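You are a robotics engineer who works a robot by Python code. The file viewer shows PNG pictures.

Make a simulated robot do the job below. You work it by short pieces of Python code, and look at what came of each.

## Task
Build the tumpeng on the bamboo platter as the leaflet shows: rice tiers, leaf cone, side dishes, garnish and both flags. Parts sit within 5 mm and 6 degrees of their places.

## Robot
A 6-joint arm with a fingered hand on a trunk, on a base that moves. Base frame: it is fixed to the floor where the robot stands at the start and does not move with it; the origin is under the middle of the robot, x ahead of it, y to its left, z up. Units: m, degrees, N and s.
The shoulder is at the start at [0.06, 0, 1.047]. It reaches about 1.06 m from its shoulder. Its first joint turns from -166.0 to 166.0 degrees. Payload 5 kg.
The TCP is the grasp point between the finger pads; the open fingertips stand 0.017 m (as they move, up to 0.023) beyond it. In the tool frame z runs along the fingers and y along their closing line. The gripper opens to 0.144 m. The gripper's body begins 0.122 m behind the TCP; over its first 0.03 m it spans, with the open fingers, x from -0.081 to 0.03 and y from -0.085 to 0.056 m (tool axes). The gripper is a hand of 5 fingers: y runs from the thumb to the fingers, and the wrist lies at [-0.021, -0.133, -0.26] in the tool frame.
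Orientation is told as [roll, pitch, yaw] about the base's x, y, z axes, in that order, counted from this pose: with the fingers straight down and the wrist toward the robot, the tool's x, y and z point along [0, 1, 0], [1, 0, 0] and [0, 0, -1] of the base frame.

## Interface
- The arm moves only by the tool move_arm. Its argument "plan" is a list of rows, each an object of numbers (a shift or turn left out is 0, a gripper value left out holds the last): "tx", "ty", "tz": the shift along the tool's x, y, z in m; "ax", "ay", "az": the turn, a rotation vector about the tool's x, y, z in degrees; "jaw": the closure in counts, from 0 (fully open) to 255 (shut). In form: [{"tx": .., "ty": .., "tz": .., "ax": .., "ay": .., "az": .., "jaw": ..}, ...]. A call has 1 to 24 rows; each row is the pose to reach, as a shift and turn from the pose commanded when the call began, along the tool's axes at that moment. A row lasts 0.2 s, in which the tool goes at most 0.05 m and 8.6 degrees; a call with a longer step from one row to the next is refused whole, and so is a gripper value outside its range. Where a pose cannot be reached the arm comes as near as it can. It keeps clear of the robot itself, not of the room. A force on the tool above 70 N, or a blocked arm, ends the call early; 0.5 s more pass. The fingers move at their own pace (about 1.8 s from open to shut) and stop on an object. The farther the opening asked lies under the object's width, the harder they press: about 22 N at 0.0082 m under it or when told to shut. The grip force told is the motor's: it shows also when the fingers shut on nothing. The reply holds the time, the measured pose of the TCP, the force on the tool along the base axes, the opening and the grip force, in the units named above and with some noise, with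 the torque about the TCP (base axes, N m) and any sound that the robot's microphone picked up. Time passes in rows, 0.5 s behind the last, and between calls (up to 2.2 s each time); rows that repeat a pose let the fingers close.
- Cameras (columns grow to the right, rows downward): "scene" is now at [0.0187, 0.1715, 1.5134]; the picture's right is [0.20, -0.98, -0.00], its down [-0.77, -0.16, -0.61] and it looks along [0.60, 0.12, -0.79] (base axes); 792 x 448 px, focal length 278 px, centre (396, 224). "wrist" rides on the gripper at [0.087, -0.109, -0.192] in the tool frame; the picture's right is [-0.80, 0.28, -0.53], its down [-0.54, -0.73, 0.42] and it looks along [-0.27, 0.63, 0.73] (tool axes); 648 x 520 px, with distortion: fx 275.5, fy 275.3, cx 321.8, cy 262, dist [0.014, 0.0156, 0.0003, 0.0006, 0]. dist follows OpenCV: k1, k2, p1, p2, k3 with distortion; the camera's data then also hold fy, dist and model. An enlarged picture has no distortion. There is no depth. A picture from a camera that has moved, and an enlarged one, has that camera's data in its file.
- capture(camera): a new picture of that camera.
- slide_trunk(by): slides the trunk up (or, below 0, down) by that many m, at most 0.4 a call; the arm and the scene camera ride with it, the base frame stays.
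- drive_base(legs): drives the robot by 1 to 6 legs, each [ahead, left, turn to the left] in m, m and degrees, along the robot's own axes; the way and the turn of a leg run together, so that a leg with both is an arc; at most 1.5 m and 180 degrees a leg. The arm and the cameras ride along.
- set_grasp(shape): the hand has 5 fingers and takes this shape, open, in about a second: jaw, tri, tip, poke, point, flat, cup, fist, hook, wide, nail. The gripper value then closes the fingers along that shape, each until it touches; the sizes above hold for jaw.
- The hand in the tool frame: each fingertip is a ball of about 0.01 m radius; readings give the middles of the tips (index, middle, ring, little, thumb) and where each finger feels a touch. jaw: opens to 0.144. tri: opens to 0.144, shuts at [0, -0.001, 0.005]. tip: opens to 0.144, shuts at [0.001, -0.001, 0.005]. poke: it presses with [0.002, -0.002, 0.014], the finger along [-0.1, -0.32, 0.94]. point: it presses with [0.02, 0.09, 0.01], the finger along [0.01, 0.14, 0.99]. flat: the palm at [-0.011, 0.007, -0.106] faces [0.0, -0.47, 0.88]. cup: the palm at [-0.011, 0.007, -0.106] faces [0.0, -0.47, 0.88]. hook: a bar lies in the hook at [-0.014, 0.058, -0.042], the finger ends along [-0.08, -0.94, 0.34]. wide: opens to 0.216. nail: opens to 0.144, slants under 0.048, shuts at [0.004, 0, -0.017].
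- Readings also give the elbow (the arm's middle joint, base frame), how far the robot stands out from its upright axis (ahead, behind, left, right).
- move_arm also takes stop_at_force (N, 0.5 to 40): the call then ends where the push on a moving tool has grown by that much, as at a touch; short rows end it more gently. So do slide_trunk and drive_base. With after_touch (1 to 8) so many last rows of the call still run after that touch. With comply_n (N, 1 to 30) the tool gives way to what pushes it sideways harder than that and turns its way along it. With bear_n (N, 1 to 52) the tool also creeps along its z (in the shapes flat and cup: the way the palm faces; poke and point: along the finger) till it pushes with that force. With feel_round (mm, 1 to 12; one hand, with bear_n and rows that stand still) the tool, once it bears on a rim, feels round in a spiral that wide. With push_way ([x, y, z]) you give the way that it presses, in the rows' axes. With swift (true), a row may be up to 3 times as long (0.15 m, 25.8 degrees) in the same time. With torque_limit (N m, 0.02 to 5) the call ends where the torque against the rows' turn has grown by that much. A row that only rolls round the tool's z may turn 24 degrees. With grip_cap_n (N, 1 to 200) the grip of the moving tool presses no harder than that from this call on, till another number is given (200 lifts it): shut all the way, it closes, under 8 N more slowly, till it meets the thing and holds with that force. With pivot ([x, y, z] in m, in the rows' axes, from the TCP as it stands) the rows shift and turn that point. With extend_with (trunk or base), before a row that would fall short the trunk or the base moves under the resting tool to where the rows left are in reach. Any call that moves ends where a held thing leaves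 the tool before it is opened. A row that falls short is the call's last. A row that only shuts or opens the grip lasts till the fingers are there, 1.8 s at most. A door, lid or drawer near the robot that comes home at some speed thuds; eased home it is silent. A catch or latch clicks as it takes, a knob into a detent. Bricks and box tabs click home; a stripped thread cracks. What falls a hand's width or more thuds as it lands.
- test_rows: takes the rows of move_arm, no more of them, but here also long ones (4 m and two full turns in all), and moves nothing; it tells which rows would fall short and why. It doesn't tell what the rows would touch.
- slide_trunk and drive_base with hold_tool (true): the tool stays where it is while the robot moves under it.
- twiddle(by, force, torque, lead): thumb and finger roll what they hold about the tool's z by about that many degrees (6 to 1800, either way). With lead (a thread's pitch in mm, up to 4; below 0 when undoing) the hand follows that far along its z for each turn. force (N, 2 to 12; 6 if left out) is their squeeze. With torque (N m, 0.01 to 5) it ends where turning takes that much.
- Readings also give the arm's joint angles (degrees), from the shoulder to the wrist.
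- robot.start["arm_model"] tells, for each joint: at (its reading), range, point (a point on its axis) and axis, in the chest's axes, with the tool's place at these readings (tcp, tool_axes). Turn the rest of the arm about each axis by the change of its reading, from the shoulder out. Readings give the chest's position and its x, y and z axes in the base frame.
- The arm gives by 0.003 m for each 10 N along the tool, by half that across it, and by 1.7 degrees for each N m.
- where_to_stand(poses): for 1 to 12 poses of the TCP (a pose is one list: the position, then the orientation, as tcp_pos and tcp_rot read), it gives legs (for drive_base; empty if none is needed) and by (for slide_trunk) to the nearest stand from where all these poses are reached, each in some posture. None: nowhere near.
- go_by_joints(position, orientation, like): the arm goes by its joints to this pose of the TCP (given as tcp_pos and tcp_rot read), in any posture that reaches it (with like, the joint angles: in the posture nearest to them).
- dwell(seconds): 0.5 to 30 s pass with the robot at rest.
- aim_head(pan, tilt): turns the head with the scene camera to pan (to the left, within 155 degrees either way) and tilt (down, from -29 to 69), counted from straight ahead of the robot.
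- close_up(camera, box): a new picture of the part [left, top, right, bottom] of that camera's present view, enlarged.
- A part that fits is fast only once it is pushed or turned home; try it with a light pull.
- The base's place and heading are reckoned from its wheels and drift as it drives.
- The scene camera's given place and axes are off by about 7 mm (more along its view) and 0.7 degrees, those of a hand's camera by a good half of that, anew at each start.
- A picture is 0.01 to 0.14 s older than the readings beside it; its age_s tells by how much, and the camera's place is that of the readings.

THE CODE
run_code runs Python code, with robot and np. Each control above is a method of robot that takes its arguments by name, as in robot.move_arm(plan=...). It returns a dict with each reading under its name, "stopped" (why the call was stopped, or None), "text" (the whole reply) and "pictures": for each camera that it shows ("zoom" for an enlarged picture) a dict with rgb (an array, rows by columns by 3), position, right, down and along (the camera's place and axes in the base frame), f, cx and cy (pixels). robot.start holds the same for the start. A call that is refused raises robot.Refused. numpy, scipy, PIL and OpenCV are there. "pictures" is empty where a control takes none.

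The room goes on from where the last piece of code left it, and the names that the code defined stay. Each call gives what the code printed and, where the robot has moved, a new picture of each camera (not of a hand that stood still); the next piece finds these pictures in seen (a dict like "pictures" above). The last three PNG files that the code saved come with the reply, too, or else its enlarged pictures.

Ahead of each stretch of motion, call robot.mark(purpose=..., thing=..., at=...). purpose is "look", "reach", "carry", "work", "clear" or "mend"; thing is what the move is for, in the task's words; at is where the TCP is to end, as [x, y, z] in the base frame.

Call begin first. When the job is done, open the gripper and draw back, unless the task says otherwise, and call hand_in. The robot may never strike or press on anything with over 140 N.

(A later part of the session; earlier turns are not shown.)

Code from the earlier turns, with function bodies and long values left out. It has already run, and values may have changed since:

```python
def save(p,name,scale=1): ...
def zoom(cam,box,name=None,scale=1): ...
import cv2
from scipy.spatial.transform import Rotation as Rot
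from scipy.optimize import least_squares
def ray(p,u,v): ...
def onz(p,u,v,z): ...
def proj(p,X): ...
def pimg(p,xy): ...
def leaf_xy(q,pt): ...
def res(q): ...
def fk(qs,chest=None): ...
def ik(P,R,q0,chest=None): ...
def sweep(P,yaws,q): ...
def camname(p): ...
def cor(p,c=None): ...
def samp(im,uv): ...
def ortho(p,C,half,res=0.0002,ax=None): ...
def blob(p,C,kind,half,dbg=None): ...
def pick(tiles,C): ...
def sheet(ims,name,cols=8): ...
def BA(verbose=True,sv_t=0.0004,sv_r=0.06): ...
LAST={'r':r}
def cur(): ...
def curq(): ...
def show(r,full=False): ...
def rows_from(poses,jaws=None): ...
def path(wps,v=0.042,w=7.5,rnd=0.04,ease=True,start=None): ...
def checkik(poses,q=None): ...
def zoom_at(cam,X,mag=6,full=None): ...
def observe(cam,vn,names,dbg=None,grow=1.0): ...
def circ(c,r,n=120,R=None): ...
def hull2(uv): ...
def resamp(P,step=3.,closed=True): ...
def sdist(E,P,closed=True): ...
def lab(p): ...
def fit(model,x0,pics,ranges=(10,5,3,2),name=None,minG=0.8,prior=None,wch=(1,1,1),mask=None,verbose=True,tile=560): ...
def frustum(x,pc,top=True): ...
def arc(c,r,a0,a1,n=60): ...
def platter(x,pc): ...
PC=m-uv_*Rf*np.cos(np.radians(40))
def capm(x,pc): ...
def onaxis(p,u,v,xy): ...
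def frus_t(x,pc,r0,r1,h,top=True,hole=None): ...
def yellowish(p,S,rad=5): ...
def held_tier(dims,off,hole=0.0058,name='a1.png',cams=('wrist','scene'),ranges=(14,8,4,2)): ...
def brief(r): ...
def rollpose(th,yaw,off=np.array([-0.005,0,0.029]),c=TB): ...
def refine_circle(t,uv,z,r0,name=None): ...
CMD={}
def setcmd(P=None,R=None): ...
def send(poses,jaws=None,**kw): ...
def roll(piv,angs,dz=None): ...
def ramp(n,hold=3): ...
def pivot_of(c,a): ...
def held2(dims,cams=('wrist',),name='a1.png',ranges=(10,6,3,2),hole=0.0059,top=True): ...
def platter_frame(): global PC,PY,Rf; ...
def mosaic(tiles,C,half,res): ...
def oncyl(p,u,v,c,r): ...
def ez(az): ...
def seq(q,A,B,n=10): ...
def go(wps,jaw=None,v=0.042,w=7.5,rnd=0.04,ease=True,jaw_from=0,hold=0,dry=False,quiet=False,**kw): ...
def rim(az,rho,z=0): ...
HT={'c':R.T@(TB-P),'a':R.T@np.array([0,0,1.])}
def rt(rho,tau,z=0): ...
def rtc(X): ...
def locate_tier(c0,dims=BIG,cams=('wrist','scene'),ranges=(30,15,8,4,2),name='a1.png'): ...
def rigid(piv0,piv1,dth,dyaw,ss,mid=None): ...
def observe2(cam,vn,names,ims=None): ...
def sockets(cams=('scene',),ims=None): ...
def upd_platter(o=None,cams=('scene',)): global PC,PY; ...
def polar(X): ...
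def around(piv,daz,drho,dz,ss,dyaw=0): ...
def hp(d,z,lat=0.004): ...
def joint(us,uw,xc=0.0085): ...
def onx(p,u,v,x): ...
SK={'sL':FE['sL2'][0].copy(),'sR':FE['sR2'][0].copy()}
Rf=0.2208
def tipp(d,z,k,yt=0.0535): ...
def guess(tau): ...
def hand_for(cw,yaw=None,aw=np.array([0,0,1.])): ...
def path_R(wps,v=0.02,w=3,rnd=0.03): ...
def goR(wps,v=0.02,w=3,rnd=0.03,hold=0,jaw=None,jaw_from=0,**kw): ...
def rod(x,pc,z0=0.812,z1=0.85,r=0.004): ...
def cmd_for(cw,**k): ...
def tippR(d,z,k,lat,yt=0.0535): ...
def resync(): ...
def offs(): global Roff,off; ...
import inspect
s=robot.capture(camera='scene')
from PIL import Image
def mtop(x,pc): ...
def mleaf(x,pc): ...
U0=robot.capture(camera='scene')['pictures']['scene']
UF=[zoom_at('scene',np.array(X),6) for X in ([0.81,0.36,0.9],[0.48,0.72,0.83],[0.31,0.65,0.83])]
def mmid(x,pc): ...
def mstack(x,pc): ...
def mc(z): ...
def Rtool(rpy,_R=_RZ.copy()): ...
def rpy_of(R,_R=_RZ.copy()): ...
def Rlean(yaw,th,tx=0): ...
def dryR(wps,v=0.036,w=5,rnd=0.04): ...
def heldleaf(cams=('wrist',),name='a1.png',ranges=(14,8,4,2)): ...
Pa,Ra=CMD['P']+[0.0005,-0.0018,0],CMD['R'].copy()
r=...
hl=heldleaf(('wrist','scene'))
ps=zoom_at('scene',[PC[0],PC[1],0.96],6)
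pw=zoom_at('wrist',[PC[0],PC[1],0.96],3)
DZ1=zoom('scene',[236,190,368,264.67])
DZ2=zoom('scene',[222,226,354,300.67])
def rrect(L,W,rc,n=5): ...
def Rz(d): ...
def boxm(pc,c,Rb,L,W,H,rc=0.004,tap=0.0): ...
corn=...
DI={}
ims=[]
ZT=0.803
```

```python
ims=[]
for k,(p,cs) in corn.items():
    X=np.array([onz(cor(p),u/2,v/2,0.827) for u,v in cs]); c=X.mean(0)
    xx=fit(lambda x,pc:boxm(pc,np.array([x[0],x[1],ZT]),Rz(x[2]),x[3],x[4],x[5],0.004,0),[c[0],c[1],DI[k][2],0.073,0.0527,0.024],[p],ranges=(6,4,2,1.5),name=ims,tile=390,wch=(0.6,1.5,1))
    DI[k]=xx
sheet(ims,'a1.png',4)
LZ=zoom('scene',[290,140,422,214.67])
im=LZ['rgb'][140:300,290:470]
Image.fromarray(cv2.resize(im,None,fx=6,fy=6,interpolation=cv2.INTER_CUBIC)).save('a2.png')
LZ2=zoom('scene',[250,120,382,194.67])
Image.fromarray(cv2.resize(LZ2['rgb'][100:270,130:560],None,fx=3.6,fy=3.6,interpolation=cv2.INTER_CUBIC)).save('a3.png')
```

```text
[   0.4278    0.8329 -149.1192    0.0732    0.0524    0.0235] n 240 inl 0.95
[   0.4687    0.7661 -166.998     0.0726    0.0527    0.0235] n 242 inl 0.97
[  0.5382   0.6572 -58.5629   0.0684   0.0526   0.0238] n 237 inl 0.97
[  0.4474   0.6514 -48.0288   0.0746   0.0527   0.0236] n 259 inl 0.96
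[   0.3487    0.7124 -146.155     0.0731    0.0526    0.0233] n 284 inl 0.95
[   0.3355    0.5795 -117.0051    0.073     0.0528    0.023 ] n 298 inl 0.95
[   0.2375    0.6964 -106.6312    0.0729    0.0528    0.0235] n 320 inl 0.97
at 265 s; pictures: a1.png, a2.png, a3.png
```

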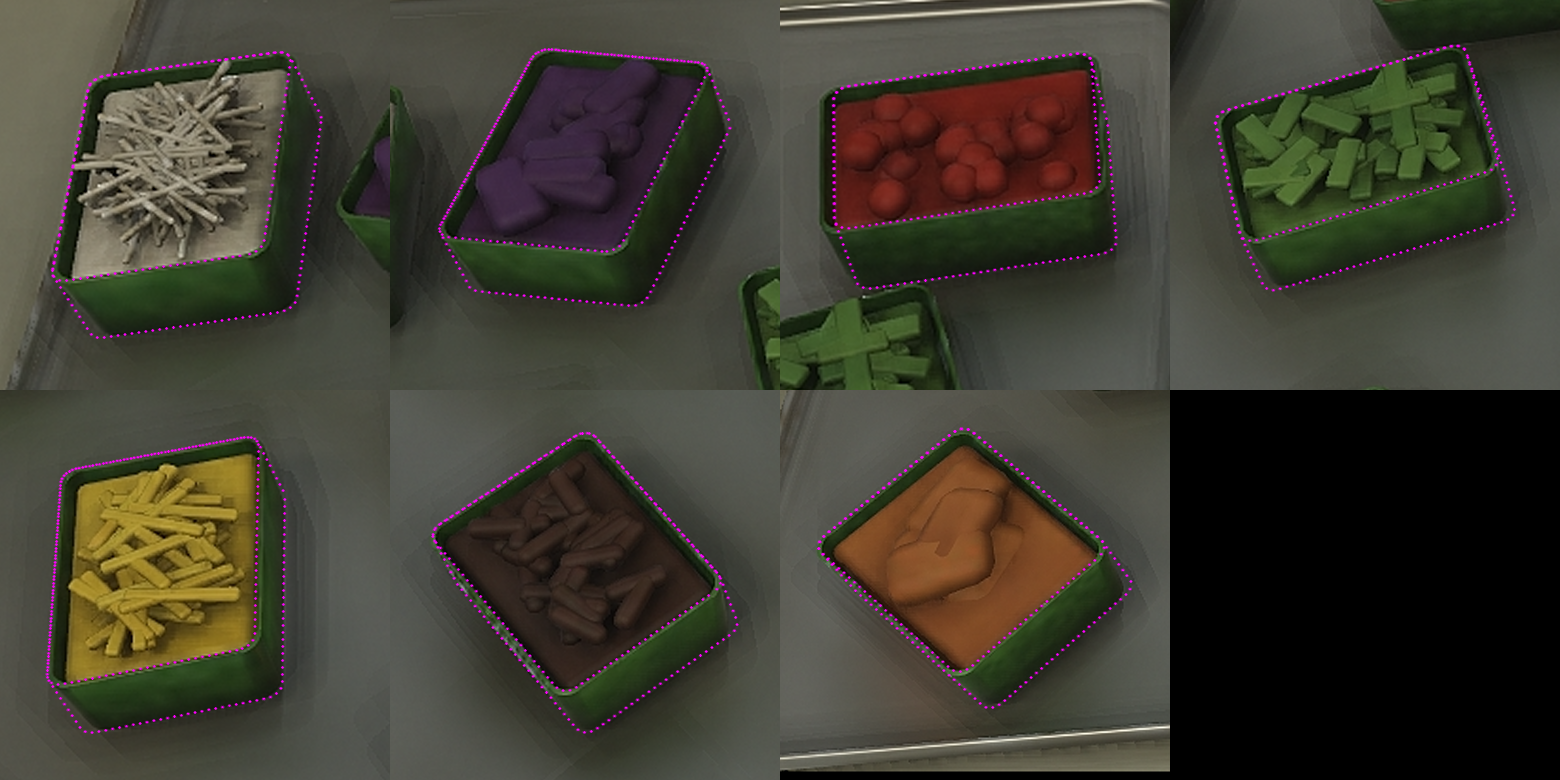

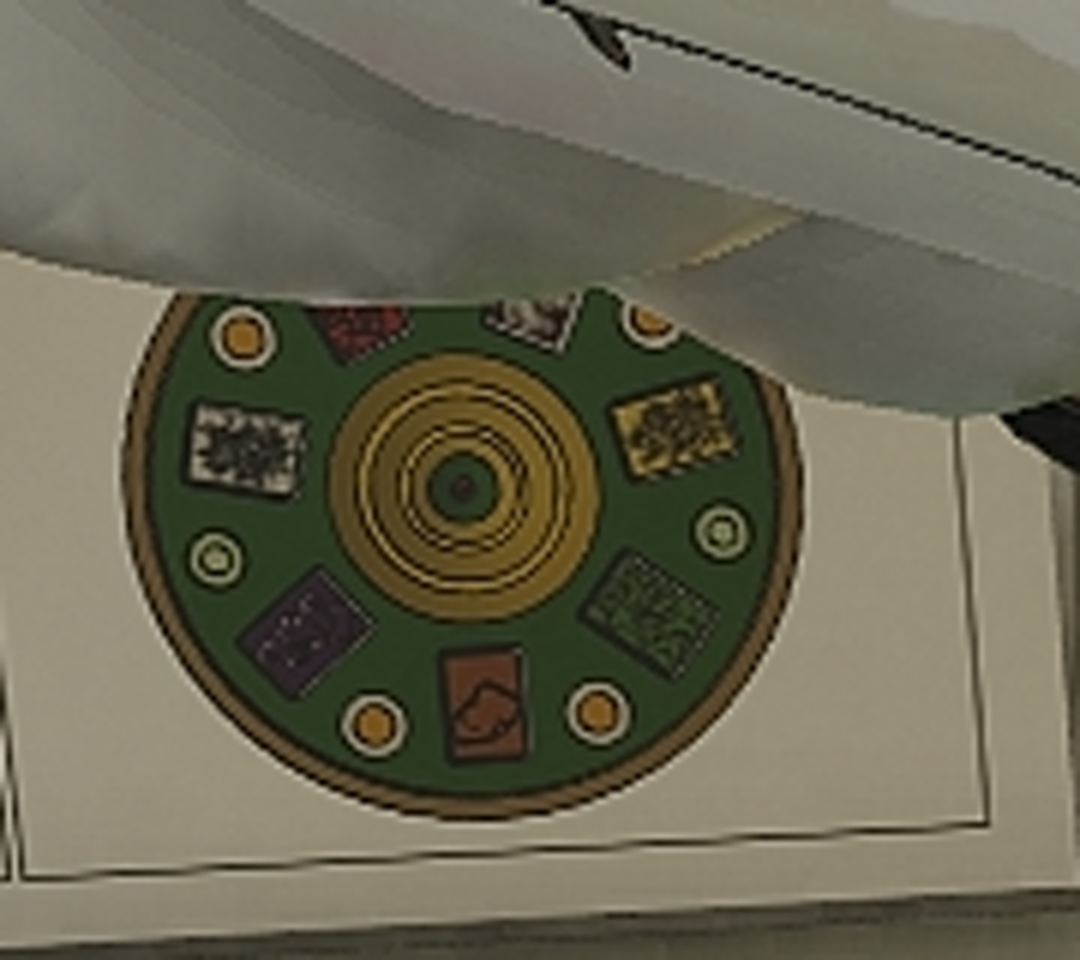

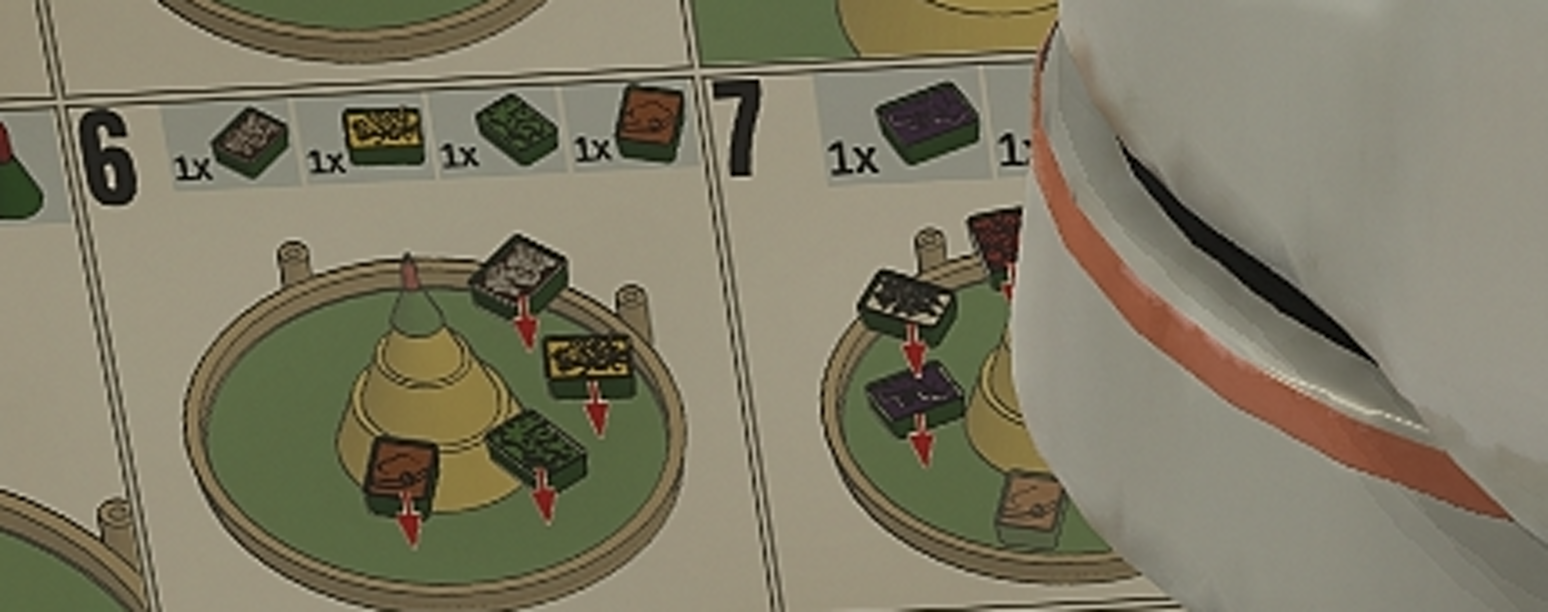

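```python
ims=[]; E=[]
for k,(p,cs) in corn.items():
    X=np.array([onz(cor(p),u/2,v/2,0.828) for u,v in cs]); c=X.mean(0)
    xx=fit(lambda x,pc:boxm(pc,np.array([x[0],x[1],ZT]),Rz(x[2]),x[3],x[4],x[5],0.004,x[6]),[c[0],c[1],DI[k][2],0.0725,0.0525,0.0255,0.0022],[p],ranges=(4,2,1.5),name=ims,tile=390,wch=(0.4,1.5,1))
    DI[k]=xx
sheet(ims,'a1.png',4)
pc=cor(U0)
LB=[onz(pc,253,194,0.801),onz(pc,368,188,0.801)]; print(LB,np.linalg.norm(LB[0]-LB[1]))
# top corners: same width, on the rays
def f(t):
    a=pc['position']+ray(pc,234,106)*t[0]; b=pc['position']+ray(pc,362,101)*t[1]
    return np.r_[(b-a)-(LB[1]-LB[0])]
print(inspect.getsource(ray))
s=least_squares(f,[1,1]); LT=[pc['position']+ray(pc,234,106)*s.x[0],pc['position']+ray(pc,362,101)*s.x[1]]; print(LT,s.fun)
save(UF[0],'a2.png',2)
```

```text
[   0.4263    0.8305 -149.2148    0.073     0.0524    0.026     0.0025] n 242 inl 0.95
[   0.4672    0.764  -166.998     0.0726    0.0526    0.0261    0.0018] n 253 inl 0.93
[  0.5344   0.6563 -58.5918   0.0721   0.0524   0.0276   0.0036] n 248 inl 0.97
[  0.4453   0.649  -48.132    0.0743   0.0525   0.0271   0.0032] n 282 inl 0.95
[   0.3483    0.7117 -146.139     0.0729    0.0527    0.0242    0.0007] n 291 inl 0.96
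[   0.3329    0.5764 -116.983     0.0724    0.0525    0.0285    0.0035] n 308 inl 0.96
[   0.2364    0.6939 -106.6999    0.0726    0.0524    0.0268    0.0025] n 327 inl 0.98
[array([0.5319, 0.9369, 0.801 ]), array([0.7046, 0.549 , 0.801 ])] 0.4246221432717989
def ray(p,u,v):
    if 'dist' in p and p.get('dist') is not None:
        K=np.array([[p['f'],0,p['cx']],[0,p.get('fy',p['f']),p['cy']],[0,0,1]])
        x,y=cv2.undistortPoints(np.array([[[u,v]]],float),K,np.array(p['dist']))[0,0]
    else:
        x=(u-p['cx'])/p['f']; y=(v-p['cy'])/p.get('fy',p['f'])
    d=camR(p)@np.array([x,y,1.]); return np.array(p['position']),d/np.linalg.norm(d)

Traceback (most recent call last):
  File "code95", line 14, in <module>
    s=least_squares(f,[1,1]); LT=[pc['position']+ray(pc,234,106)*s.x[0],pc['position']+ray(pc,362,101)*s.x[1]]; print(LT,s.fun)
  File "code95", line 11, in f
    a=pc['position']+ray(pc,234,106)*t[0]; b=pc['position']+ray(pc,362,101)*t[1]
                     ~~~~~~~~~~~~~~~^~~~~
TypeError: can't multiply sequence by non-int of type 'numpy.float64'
at 265 s; pictures: a1.png
```

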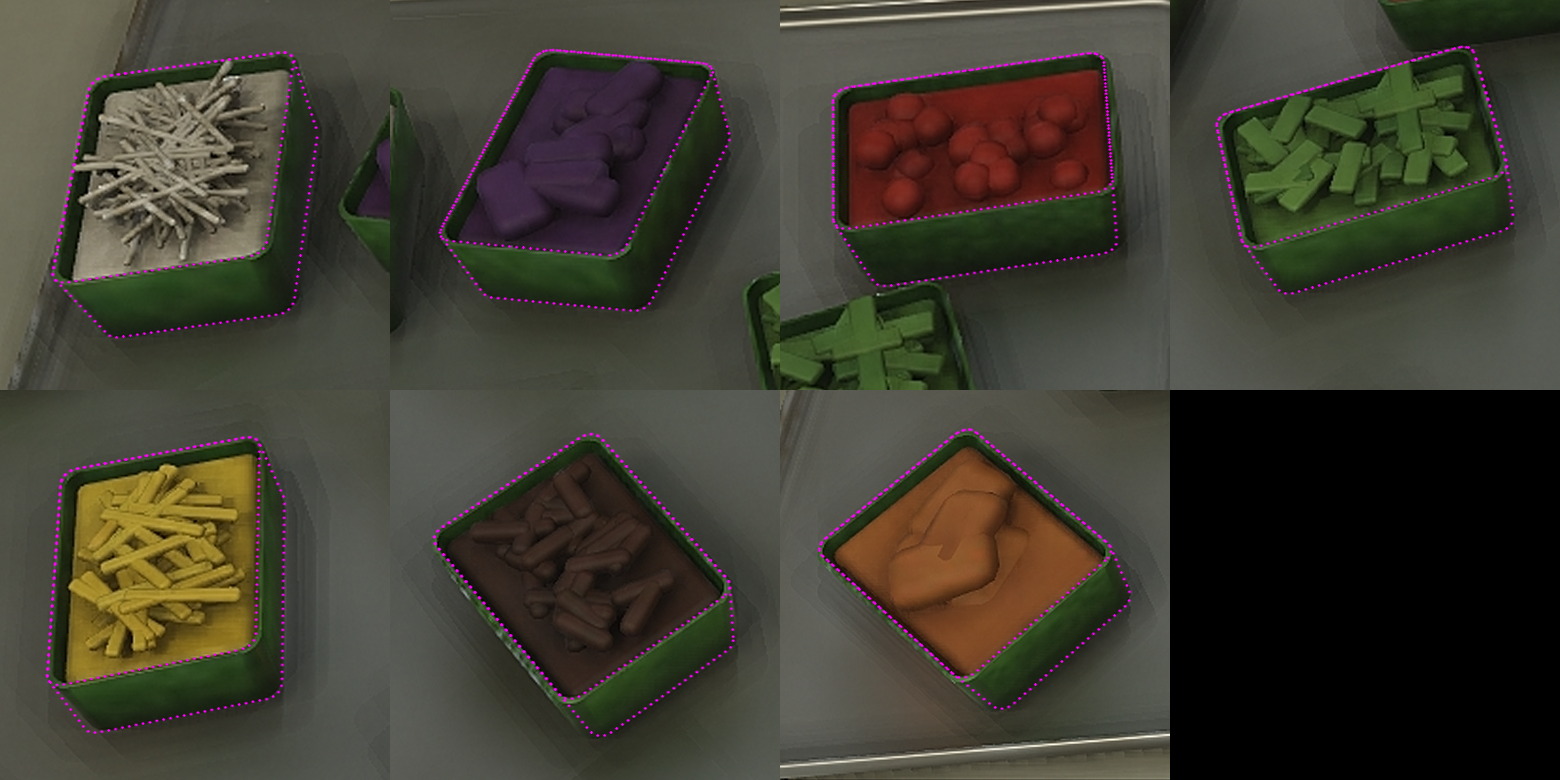

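```python
def f(t):
    a=pc['position']+ray(pc,234,106)[1]*t[0]; b=pc['position']+ray(pc,362,101)[1]*t[1]
    return np.r_[(b-a)-(LB[1]-LB[0])]
s=least_squares(f,[1,1]); LT=[pc['position']+ray(pc,234,106)[1]*s.x[0],pc['position']+ray(pc,362,101)[1]*s.x[1]]; print(LT,s.fun)
save(UF[0],'a1.png',2)
FW1=zoom('wrist',[0,95,216,268.3]); save(FW1,'a2.png',1.7)
FW2=zoom('wrist',[60,200,222,330]); save(FW2,'a3.png',1.7)
```

```text
[array([0.6696, 0.9961, 1.0611]), array([0.8424, 0.6082, 1.0612])] [0.0001 0.     0.0002]
at 265 s; pictures: a1.png, a2.png, a3.png
```

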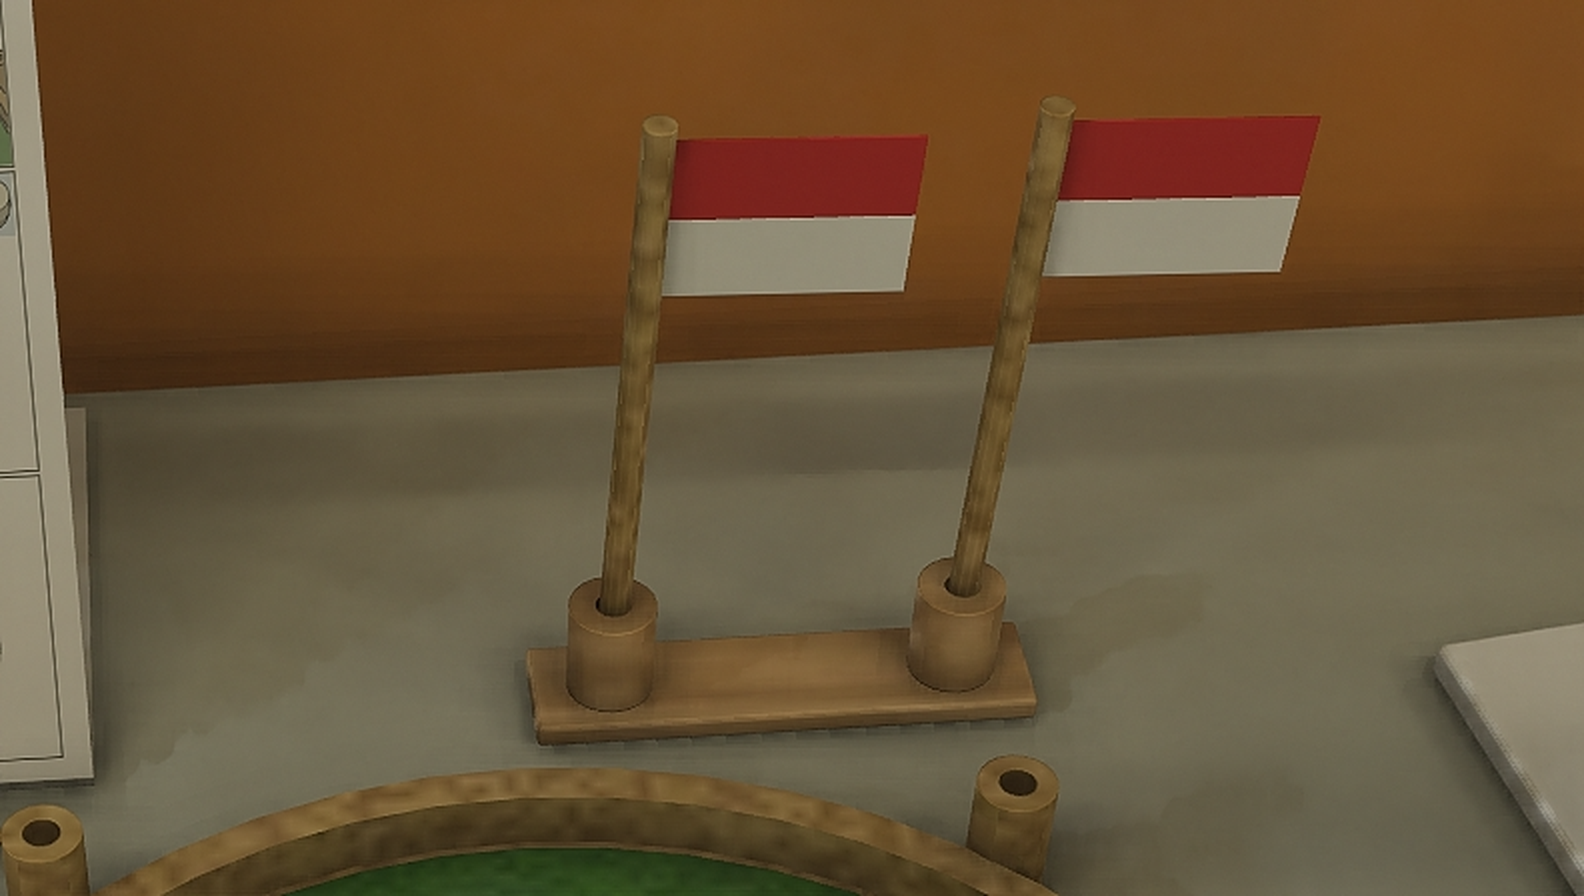

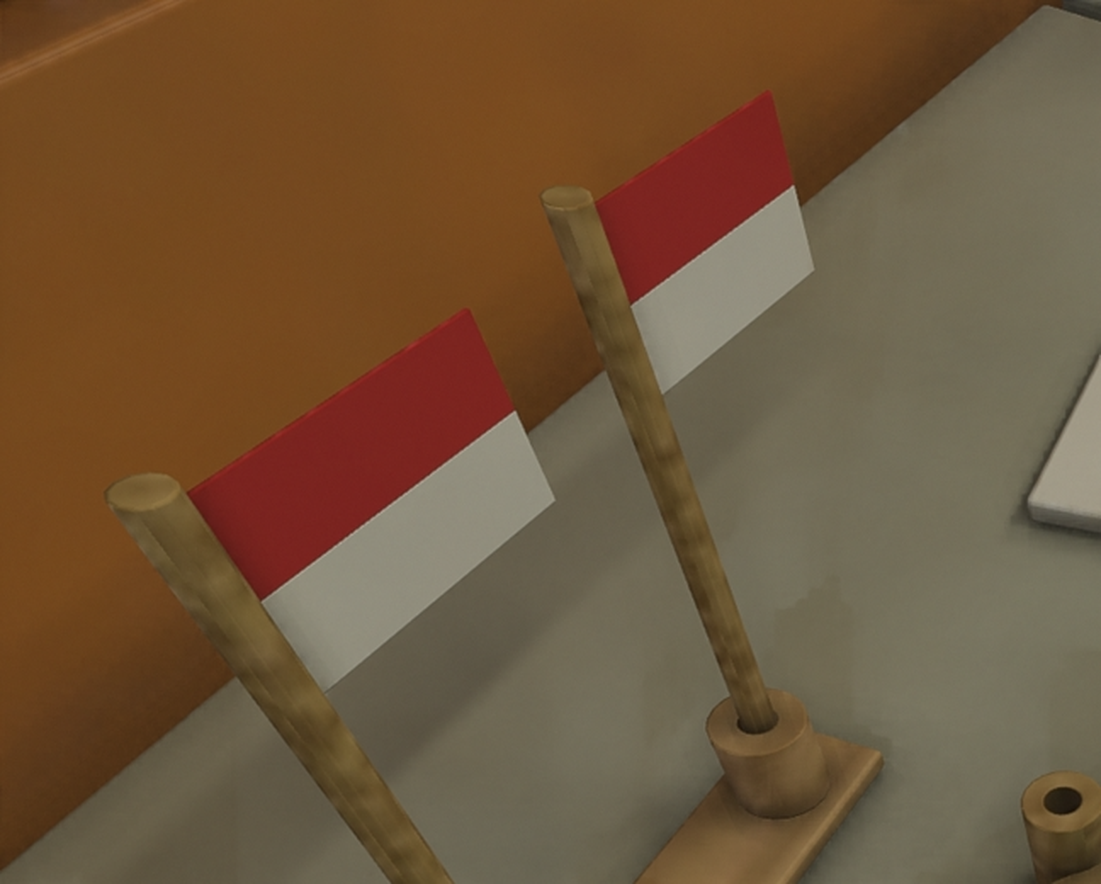

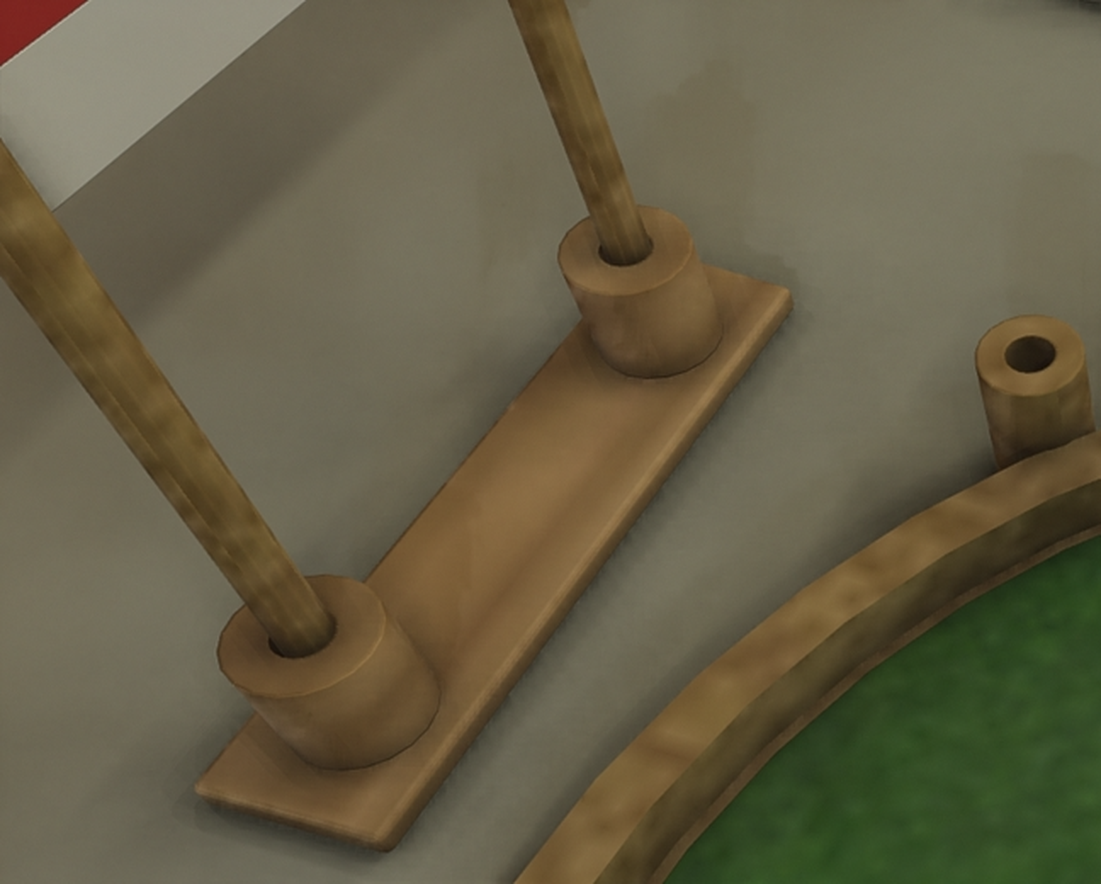

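```python
def tri2(obs):
    A=np.zeros((3,3));b=np.zeros(3);rs=[ray(cor(p),*uv) for p,uv in obs]
    for o,d in rs: M=np.eye(3)-np.outer(d,d); A+=M; b+=M@o
    X=np.linalg.solve(A,b); return X,[round(float(np.linalg.norm(np.cross(X-o,d))*1000),1) for o,d in rs]
h=lambda u,v,s:((u+.0)/s,(v+.0)/s)
FL={}
for k,a,b,pb in (('top1',(660,125),(144,492),FW1),('top2',(1057,106),(567,197),FW1),('c1t',(928,135),(469,308),FW1),('c1b',(904,290),(556,500),FW1),('c2t',(1320,116),(770,90),FW1),('c2b',(1280,271),(815,269),FW1),('h1',(613,605),(302,634),FW2),('h2',(962,585),(625,249),FW2),('sR',(1018,782),(1030,354),FW2)):
    X,e=tri2([(UF[0],h(*a,2)),(pb,h(*b,1.7))]); FL[k]=X; print(k,X,e)
for i in '12':
    d=FL['c%st'%i]-FL['top'+i]; print(np.degrees(np.arctan2(d[1],d[0])),np.linalg.norm(d[:2]))
print(SK)
```

```text
top1 [0.7927 0.4012 1.0098] [0.1, 0.1]
top2 [0.8383 0.3017 1.0096] [0.2, 0.2]
c1t [0.8239 0.3335 1.0024] [0.1, 0.1]
c1b [0.824  0.3348 0.9521] [0.1, 0.1]
c2t [0.8699 0.2339 1.0019] [0.1, 0.1]
c2b [0.8689 0.2352 0.9524] [0.2, 0.2]
h1 [0.7925 0.4075 0.841 ] [0.4, 0.4]
h2 [0.8376 0.3076 0.8414] [0.2, 0.2]
sR [0.7448 0.269  0.8512] [0.2, 0.2]
-65.24999702193637 0.07453349322411654
-65.0430343448606 0.07486615552292063
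{'sL': array([0.6304, 0.5287, 0.8501]), 'sR': array([0.7452, 0.269 , 0.8501])}
at 265 s; pictures: none, as the robot has not moved
```

```python
from scipy.spatial import cKDTree
DD=dict(L=0.0725,W=0.0525,H=0.027,tap=0.003)
for k,(p,cs) in corn.items():
    DI[k]=fit(lambda x,pc:boxm(pc,np.array([x[0],x[1],ZT]),Rz(x[2]),DD['L'],DD['W'],DD['H'],0.004,DD['tap']),DI[k][:3],[p],ranges=(6,4,2,1.5),wch=(0.4,1.5,1),verbose=False)
print(DI)
def line(a,b,d=0.004): a,b=np.array(a,float),np.array(b,float); return np.linspace(a,b,max(2,int(np.linalg.norm(b-a)/d)+1))
def build_obs():
    O={}
    zs=np.arange(0.81,1.024,0.003); rs=np.interp(zs,[0.81,0.86,0.8601,0.91,0.9101,0.95,0.9501,0.9876,1.008,1.023],[0.0843,0.0654,0.0577,0.0398,0.0337,0.018,0.0217,0.007,0.006,0.001])
    an=np.radians(np.arange(0,360,3)); O['tump']=np.vstack([np.c_[PC[0]+r_*np.cos(an),PC[1]+r_*np.sin(an),np.full(len(an),z)] for z,r_ in zip(zs,rs)])
    O['rim']=np.vstack([np.c_[PC[0]+r_*np.cos(np.radians(np.arange(0,360,.5))),PC[1]+r_*np.sin(np.radians(np.arange(0,360,.5))),np.full(720,z)] for r_,z in ((0.196,0.828),(0.2094,0.828),(0.203,0.828),(0.196,0.82),(0.196,0.813))]+[circ([*SK[k][:2],z],0.012) for k in SK for z in (0.83,0.84,0.85)])
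    for i in '12':
        if 'top'+i in FL:
            t=FL['top'+i]; O['flag'+i]=np.vstack([line(t,FL['h'+i])]+[line(t+(FL['h'+i]-t)*s*0.33,FL['c%st'%i]+(FL['c%sb'%i]-FL['c%st'%i])*s) for s in np.linspace(0,1,10)])
    O['leaflet']=np.vstack([line(LB[0]+(LT[0]-LB[0])*s,LB[1]+(LT[1]-LB[1])*s,0.006) for s in np.linspace(0,1,50)])
    return {k:cKDTree(v) for k,v in O.items()}
OB=build_obs()
def handsph(w=0.06):
    S=[]
    def cap(a,b,r0,r1=None):
        Ln=line(a,b,0.008); rr=np.linspace(r0,r1 or r0,len(Ln)); S.extend(np.c_[Ln,rr])
    cap((0,w/2+0.008,0.005),(0.006,max(0.06,w/2+0.02),-0.04),0.0105,0.013); cap((0.006,max(0.06,w/2+0.02),-0.04),(0.015,0.05,-0.095),0.014,0.017)
    cap((0,-w/2-0.009,0.004),(0,-max(0.055,w/2+0.02),-0.04),0.011,0.016); cap((0,-max(0.055,w/2+0.02),-0.04),(0,-0.055,-0.10),0.018,0.03)
    for x_,z_ in ((-0.014,-0.038),(-0.038,-0.048),(-0.06,-0.056)):
        cap((x_,0.0,z_-0.01),(x_,0.04,z_),0.012); cap((x_,0.04,z_),(x_-0.004,0.04,-0.10),0.014)
    for x_ in (-0.06,-0.035,-0.012,0.008): cap((x_,0.035,-0.11),(x_,-0.05,-0.16),0.024)
    cap((-0.022,-0.06,-0.16),(-0.021,-0.133,-0.26),0.05,0.06)
    cap((0.03,-0.11,-0.21),(0.095,-0.11,-0.2),0.035)
    return np.array(S)
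def dishsph():
    g=np.vstack([rrect(0.0725-0.008,0.0525-0.008,0.001,2)+[0,0,z] for z in (-0.002,0.02)]); g=np.vstack([line(a,b,0.008) for a,b in zip(g,np.roll(g,1,0))]); return np.c_[g,np.full(len(g),0.004)]
def clear(poses,w=0.06,held=None,q=None,skip=()):
    S=handsph(w); S=S if held is None else np.vstack([S,held]); q=curq() if q is None else q; ch=np.array(LAST['r']['chest position'])
    out={k:9 for k in OB if k not in skip}; worst=dq=0; m5=999
    for P,R in poses:
        q2,e=ik(P,R,q,ch); worst=max(worst,e); dq=max(dq,np.abs(q2-q).max()); q=q2; m5=min(m5,abs(q[4]))
        pts=fk(q,ch)[2]; arm=line(P+R@[-0.021,-0.133,-0.26],pts[2],0.02)
        X=np.vstack([S[:,:3]@R.T+P,arm]); rr=np.r_[S[:,3],np.full(len(arm),0.07)]
        for k in out: out[k]=min(out[k],(OB[k].query(X)[0]-rr).min())
    return dict(n=len(poses),ik=round(float(worst),1),dq=round(float(dq)),m5=round(float(m5)),**{k:round(float(v)*1000) for k,v in out.items()}),q
PHI=dict(orange=-90,green=-90+360/7,yellow=-90+720/7,brown=-90+3*360/7,red=-90+4*360/7,white=-90+5*360/7,purple=-90-360/7)
def target(phi,rad): az=PY-90+phi; return np.r_[PC[:2]+rad*ez(az)[:2],0.810],az
wrap=lambda a:(a+180)%360-180
def qseed(P,yaw):
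    az=np.degrees(np.arctan2(P[1],P[0]-0.06)); d=wrap(yaw-az)
    return [np.array([az,30,90,s4,s5,s6]) for s4,s5,s6 in ((-60,70,70),(60,70,-70),(0,20,0),(0,-20,0),(-60,100,120),(60,100,-120))]
for k in ('brown','yellow','green','orange','purple','white','red'):
    T,az=target(PHI[k],0.620*Rf); print(k,T,round(wrap(az),1))
    for nm,P,yaws in (('pick',np.r_[DI[k][:2],0.825],(wrap(DI[k][2]-90),wrap(DI[k][2]+90))),('place',T+[0,0,0.022],(wrap(az+90),wrap(az-90)))):
        for yaw in yaws:
            best=min((clear([(P,Rtool([0,0,yaw]))],q=q0) for q0 in qseed(P,yaw)[:2]),key=lambda o:(o[0]['ik']>1,o[0]['dq']))
            o=best[0]; print('   ',nm,round(yaw),best[1].round(),{a:b for a,b in o.items() if a=='ik' or (a not in('n','dq','m5') and b<60)})
```

```text
{'white': array([   0.4257,    0.8296, -149.237 ]), 'purple': array([   0.4664,    0.7632, -167.0278]), 'red': array([  0.5349,   0.6566, -58.5526]), 'green': array([  0.4447,   0.6498, -48.1229]), 'yellow': array([   0.3468,    0.7095, -146.2001]), 'brown': array([   0.3337,    0.5773, -117.0317]), 'orange': array([   0.2364,    0.6938, -106.6703])}
brown [0.6699 0.326  0.81  ] -1.9
    pick 153 [-44.  40. 100.  44.  74. 172.] {'ik': 161.7, 'rim': 51}
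    pick -27 [-77.  43.  80. -63.  85.  97.] {'ik': 0.0, 'rim': 54}
    place 88 [ -17.   46.   74.   26.   65. -113.] {'ik': 0.0, 'tump': 50, 'rim': 41, 'flag1': 51}
    place -92 [-38.  67.  36. -73. 126.  86.] {'ik': 0.0, 'tump': 19, 'rim': 40, 'flag1': 11}
yellow [0.615  0.2207 0.81  ] -53.3
    pick 124 [ -58.   58.   53.   21.   68. -103.] {'ik': 0.0}
    pick -56 [-77.  81.  12. -79. 135.  78.] {'ik': 46.0}
    place 37 [-15.  21. 115.  53.  18. -78.] {'ik': 0.0, 'tump': 50, 'rim': 41}
    place -143 [-26.  59.  51. -57. 135. 119.] {'ik': 0.0, 'tump': 19, 'rim': 40}
green [0.4983 0.198  0.81  ] -104.7
    pick -138 [-58.  80.  12. -49. 147. 138.] {'ik': 90.1}
    pick 42 [-61.  41.  84. -38.  26.  38.] {'ik': 0.0}
    place -15 [-35.   8. 134. -77.  34. 100.] {'ik': 0.0, 'tump': 50, 'rim': 41}
    place 165 [-18.  38.  88. -14. 105. 172.] {'ik': 3.2, 'tump': 19, 'rim': 40}
orange [0.4079 0.2751 0.81  ] -156.1
    pick 163 [-57.  46.  92.  49.  73. 172.] {'ik': 185.6}
    pick -17 [-87.  57.  56. -65.  95.  85.] {'ik': 0.0}
    place -66 [-55.  21. 115. -57.  81. 117.] {'ik': 0.0, 'tump': 50, 'rim': 41}
    place 114 [ -21.   18.  120.   30.   64. -143.] {'ik': 0.0, 'tump': 19, 'rim': 40}
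purple [0.4118 0.3938 0.81  ] 152.4
    pick 103 [-54.  81.  12.  10.  74. -77.] {'ik': 11.9}
    pick -77 [-69.  80.  12. -66. 124.  98.] {'ik': 136.8}
    place -118 [-53.  46.  75. -46. 118. 132.] {'ik': 0.0, 'tump': 50, 'rim': 41}
    place 62 [-41.  13. 128.  67.  16. -93.] {'ik': 0.0, 'tump': 19, 'rim': 40}
white [0.507  0.4648 0.81  ] 101.0
    pick 121 [-58.  82.  12.  15.  74. -91.] {'ik': 62.6}
    pick -59 [-74.  81.  12. -66. 113.  93.] {'ik': 148.1}
    place -169 [-42.  79.  14. -54. 164. 141.] {'ik': 0.6, 'tump': 22, 'rim': 41}
    place 11 [-53.  28. 105. -64.  34.  78.] {'ik': 0.0, 'tump': 19, 'rim': 40}
red [0.6219 0.4346 0.81  ] 49.6
    pick -149 [-52.  79.  12. -37. 135. 152.] {'ik': 128.8, 'leaflet': 56}
    pick 31 [-57.  51.  67. -39.  36.  37.] {'ik': 0.0}
    place 140 [ -28.   80.   12.   -9.  126. -153.] {'ik': 1.0, 'tump': 18, 'rim': 25, 'flag1': 34}
    place -40 [-48.  49.  69. -63.  80.  84.] {'ik': 0.0, 'tump': 19, 'rim': 40}
at 265 s; pictures: none, as the robot has not moved
```

```python
def clear(poses,w=0.06,held=None,q=None,skip=()):
    S=handsph(w); S=S if held is None else np.vstack([S,held]); q=curq() if q is None else q; ch=np.array(LAST['r']['chest position'])
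    out={k:9 for k in OB if k not in skip}; worst=dq=0; m5=999
    for P,R in poses:
        q2,e=ik(P,R,q,ch); worst=max(worst,e); dq=max(dq,np.abs(q2-q).max()); q=q2; m5=min(m5,abs(q[4]))
        pts=fk(q,ch)[2]; arm=np.vstack([line(P+R@[-0.021,-0.133,-0.26],pts[4],0.02),line(pts[4],pts[2],0.02)])
        X=np.vstack([S[:,:3]@R.T+P,arm]); rr=np.r_[S[:,3],np.full(len(arm),0.07)]
        for k in out: out[k]=min(out[k],(OB[k].query(X)[0]-rr).min())
    return dict(n=len(poses),ik=round(float(worst),1),dq=round(float(dq)),m5=round(float(m5)),**{k:round(float(v)*1000) for k,v in out.items()}),q
def pathL(wps,v=0.04,w=7,rnd=0.04,start=None):
    """waypoints (pos,yaw,lean); start=(pos,yaw,lean); the command's small offset fades in"""
    X=np.array([np.r_[P,y_,l_] for P,y_,l_ in [start]+list(wps)]); D=[X[0]]
    for i in range(1,len(X)-1):
        a,b,c=X[i-1],X[i],X[i+1]; fa=min(0.5,rnd/max(np.linalg.norm((b-a)[:3]),1e-6)); fc=min(0.5,rnd/max(np.linalg.norm((c-b)[:3]),1e-6)); A=b+(a-b)*fa; C=b+(c-b)*fc
        for s in np.linspace(0,1,12): D.append((1-s)**2*A+2*s*(1-s)*b+s*s*C)
    D.append(X[-1]); D=np.array(D); d=np.diff(D,axis=0)
    c=np.r_[0,np.cumsum(np.maximum(np.linalg.norm(d[:,:3],axis=1)/v,np.linalg.norm(d[:,3:],axis=1)/w)+1e-9)]; T=c[-1]
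    n=max(2,int(np.ceil(T+1.6))); sp=np.ones(n); sp[0]=0.5; sp[-1]=0.3
    if n>2: sp[-2]=0.65
    s=np.cumsum(sp)/sp.sum()*T; Y=np.stack([np.interp(s,c,D[:,k]) for k in range(5)],1)
    return [(y_[:3],Rlean(y_[3],y_[4])) for y_ in Y]
def yl(R):
    yaw=np.degrees(np.arctan2(R[1,1],R[0,1])); Q=Rtool([0,0,yaw]).T@R
    return yaw,np.degrees(np.arctan2(Q[0,2],Q[2,2]))
def plan(wps,**k):
    y0,l0=yl(CMD['R']); ps=pathL(wps,start=(CMD['P'],y0,l0),**k)
    E=Rot.from_matrix(CMD['R']@Rlean(y0,l0).T).as_rotvec(); n=len(ps)
    return [(P,Rot.from_rotvec(E*(1-(i+1)/n)).as_matrix()@R) for i,(P,R) in enumerate(ps)]
def run(poses,jaw=None,jaw_from=0,hold=0,**kw):
    poses=list(poses)+[poses[-1]]*hold; k=0
    while k<len(poses):
        n=len(poses)-k; n=n if n<=24 else int(np.ceil(n/np.ceil(n/24)))
        r=send(poses[k:k+n],[jaw if k+i>=jaw_from else None for i in range(n)],**kw); k+=n
        if r['stopped']: break
    return r
Pa=CMD['P'].copy(); y0,l0=yl(CMD['R']); print(y0,l0)
k='brown'; c=DI[k]; yaw=wrap(c[2]+90)
ps_=plan([(Pa+[0,0,0.065],y0,l0),(np.r_[c[:2],0.95]+[0.02,-0.03,0],yaw,0),(np.r_[c[:2],0.872],yaw,0)])
print(clear(ps_[:3],w=0.03)[0],clear(ps_,w=0.03)[0],clear(ps_[5:],w=0.075)[0])
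```

```text
-70.3 22.300030637238734
{'n': 3, 'ik': 0.0, 'dq': 6, 'm5': 92, 'tump': 7, 'rim': 233, 'flag1': 258, 'flag2': 286, 'leaflet': 327} {'n': 13, 'ik': 0.0, 'dq': 6, 'm5': 89, 'tump': 7, 'rim': 83, 'flag1': 258, 'flag2': 286, 'leaflet': 292} {'n': 8, 'ik': 0.0, 'dq': 21, 'm5': 89, 'tump': 77, 'rim': 67, 'flag1': 304, 'flag2': 363, 'leaflet': 292}
at 265 s; pictures: none, as the robot has not moved
```

```python
robot.mark(purpose='clear',thing='leaf cone',at=list(Pa+[0,0,0.06]))
r=send([(CMD['P'],CMD['R'])]*2,[195,195]); print(r['width'],r['force'])
robot.mark(purpose='reach',thing='brown side dish',at=[c[0],c[1],0.824])
r=run(ps_,jaw=120,jaw_from=4,hold=2); brief(r)
def greenish(p,S):
    f=cv2.GaussianBlur(p['rgb'].astype('f4'),(0,0),1.2); m=((f[...,1]>f[...,0]*1.25)&(f[...,1]>f[...,2]*1.4)).astype('u1')
    m=cv2.dilate(m,np.ones((9,9),'u1')); return m[np.clip(S[:,1].astype(int),0,m.shape[0]-1),np.clip(S[:,0].astype(int),0,m.shape[1]-1)]>0
pw=zoom_at('wrist',np.r_[c[:2],0.82],3)
xx=fit(lambda x,pc:boxm(pc,np.array([x[0],x[1],x[7]]),Rz(x[2]),x[3],x[4],x[5],0.004,x[6]),[c[0],c[1],c[2],0.0725,0.0525,0.027,0.003,ZT],[pw,DZ2],ranges=(10,6,4,2,1.5),name='a1.png',tile=700,wch=(0.4,1.5,1),mask=greenish)
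ps=zoom_at('scene',[PC[0],PC[1],0.96],6)
if ps is not None: save(ps,'a2.png',1.5)
```

```text
0.034 [0.0, 0.3, 0.8]
t 270.8 pos [0.3316, 0.5766, 0.8705] [-0.4, 0.0, -26.8] meanF  [0.02, 0.34, -0.54] F [1.0, -0.5, -1.3] T [0.01, 0.01, -0.04] w 0.0734 gf 0.1 None
   tips [[0.0, 0.0488, 0.0064], [-0.0116, -0.0044, -0.0667], [-0.0352, -0.0108, -0.0788], [-0.0509, -0.0113, -0.088], [-0.0006, -0.0486, 0.0054]] 
   touch None
[   0.3315    0.5761 -117.0663    0.0715    0.0506    0.0295    0.0038    0.8035] n 581 inl 0.91
at 271 s; pictures: scene, wrist, a1.png, a2.png
```

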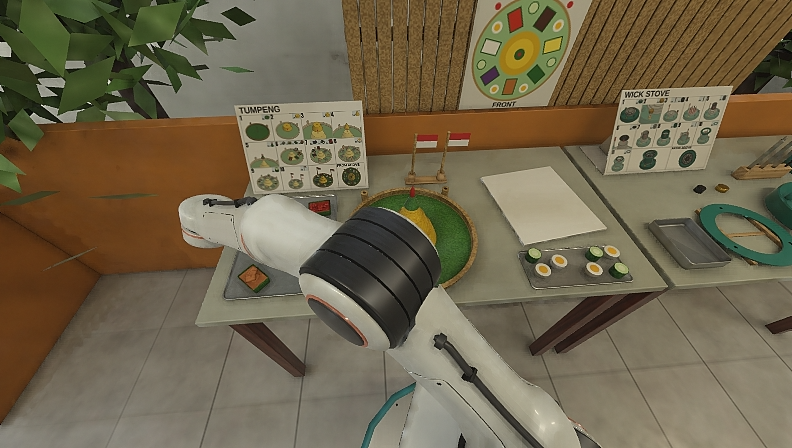

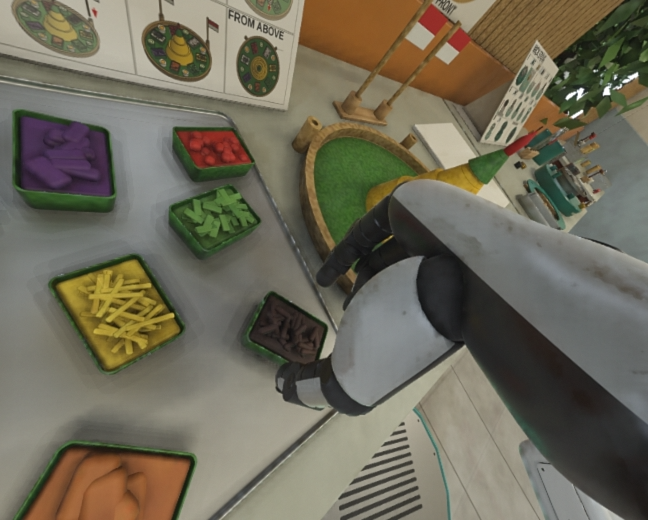

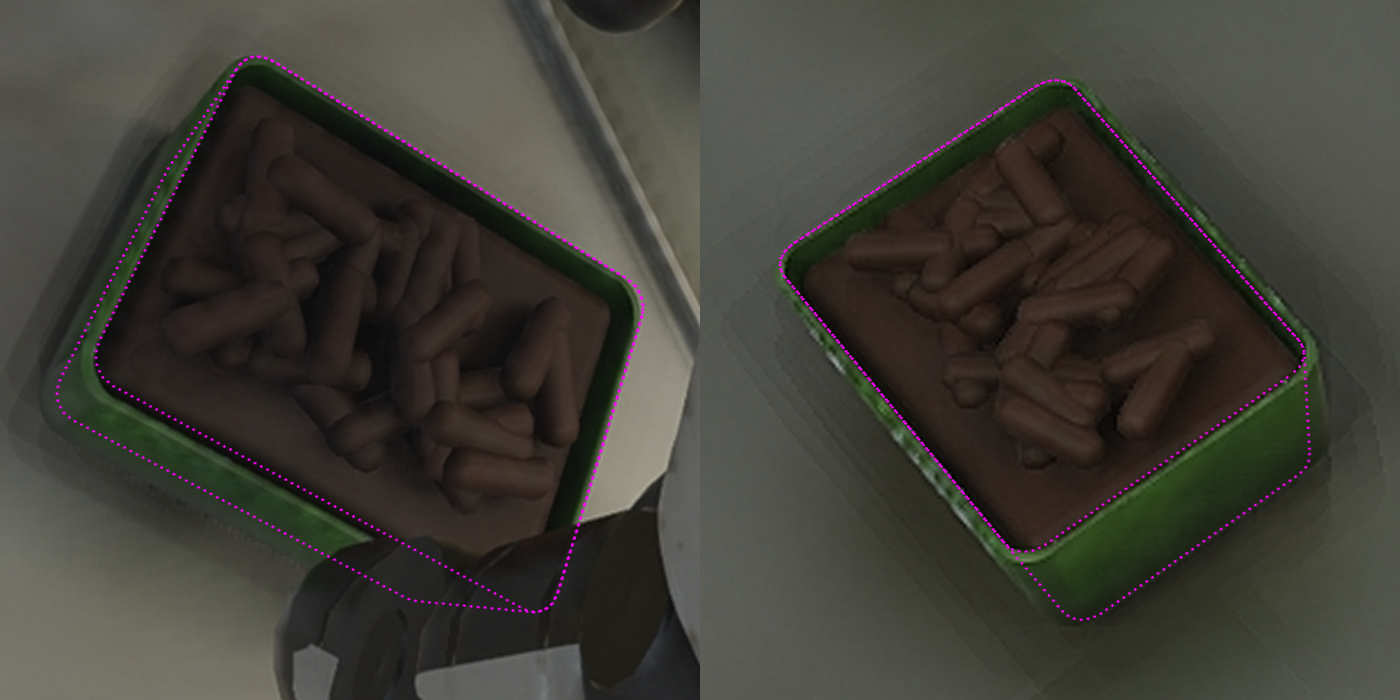

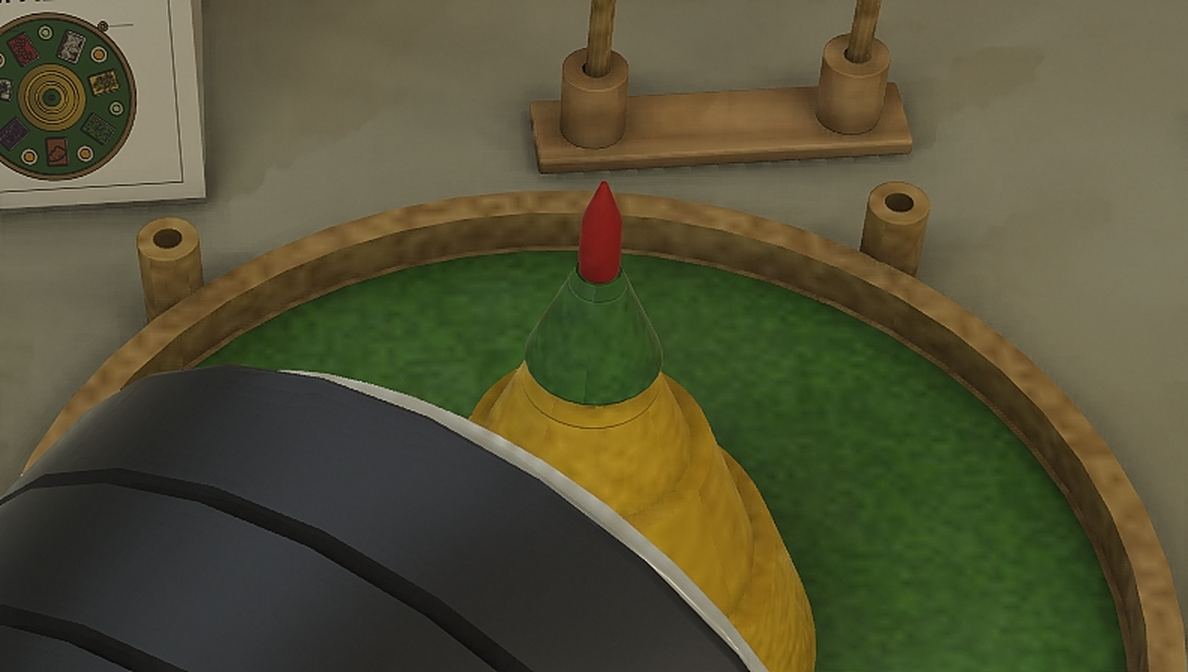

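```python
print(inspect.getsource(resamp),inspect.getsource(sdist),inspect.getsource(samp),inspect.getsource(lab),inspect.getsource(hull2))
WD={k:zoom_at('wrist',np.r_[DI[k][:2],0.82],m) for k,m in (('brown',4),('yellow',3),('green',4),('red',5),('purple',3.5))}
LW=zoom('wrist',[205,15,313,101.7]); save(LW,'a1.png',2)
LW2=zoom('wrist',[125,8,233,94.7]); save(LW2,'a2.png',2)
pw=zoom_at('wrist',[PC[0],PC[1],0.985],6); save(pw,'a3.png',1)
```

```text
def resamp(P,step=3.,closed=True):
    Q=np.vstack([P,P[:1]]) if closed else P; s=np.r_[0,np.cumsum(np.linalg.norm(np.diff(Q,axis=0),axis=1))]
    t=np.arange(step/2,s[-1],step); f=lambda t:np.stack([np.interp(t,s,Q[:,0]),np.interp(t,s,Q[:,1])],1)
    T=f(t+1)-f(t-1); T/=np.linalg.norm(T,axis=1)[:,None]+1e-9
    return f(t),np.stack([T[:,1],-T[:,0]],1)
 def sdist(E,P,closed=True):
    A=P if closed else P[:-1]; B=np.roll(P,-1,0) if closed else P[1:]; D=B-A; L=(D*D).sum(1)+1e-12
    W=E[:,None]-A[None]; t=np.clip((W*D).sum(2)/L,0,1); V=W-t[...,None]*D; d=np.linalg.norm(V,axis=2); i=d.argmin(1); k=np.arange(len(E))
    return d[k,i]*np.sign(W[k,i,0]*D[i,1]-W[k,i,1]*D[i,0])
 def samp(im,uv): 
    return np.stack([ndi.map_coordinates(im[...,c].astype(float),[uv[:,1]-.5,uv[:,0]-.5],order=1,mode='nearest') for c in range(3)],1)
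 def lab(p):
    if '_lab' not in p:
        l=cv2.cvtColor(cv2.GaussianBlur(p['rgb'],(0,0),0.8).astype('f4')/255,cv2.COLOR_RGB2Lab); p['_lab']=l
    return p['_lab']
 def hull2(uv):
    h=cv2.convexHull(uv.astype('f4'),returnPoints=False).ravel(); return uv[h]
at 271 s; pictures: a1.png, a2.png, a3.png
```

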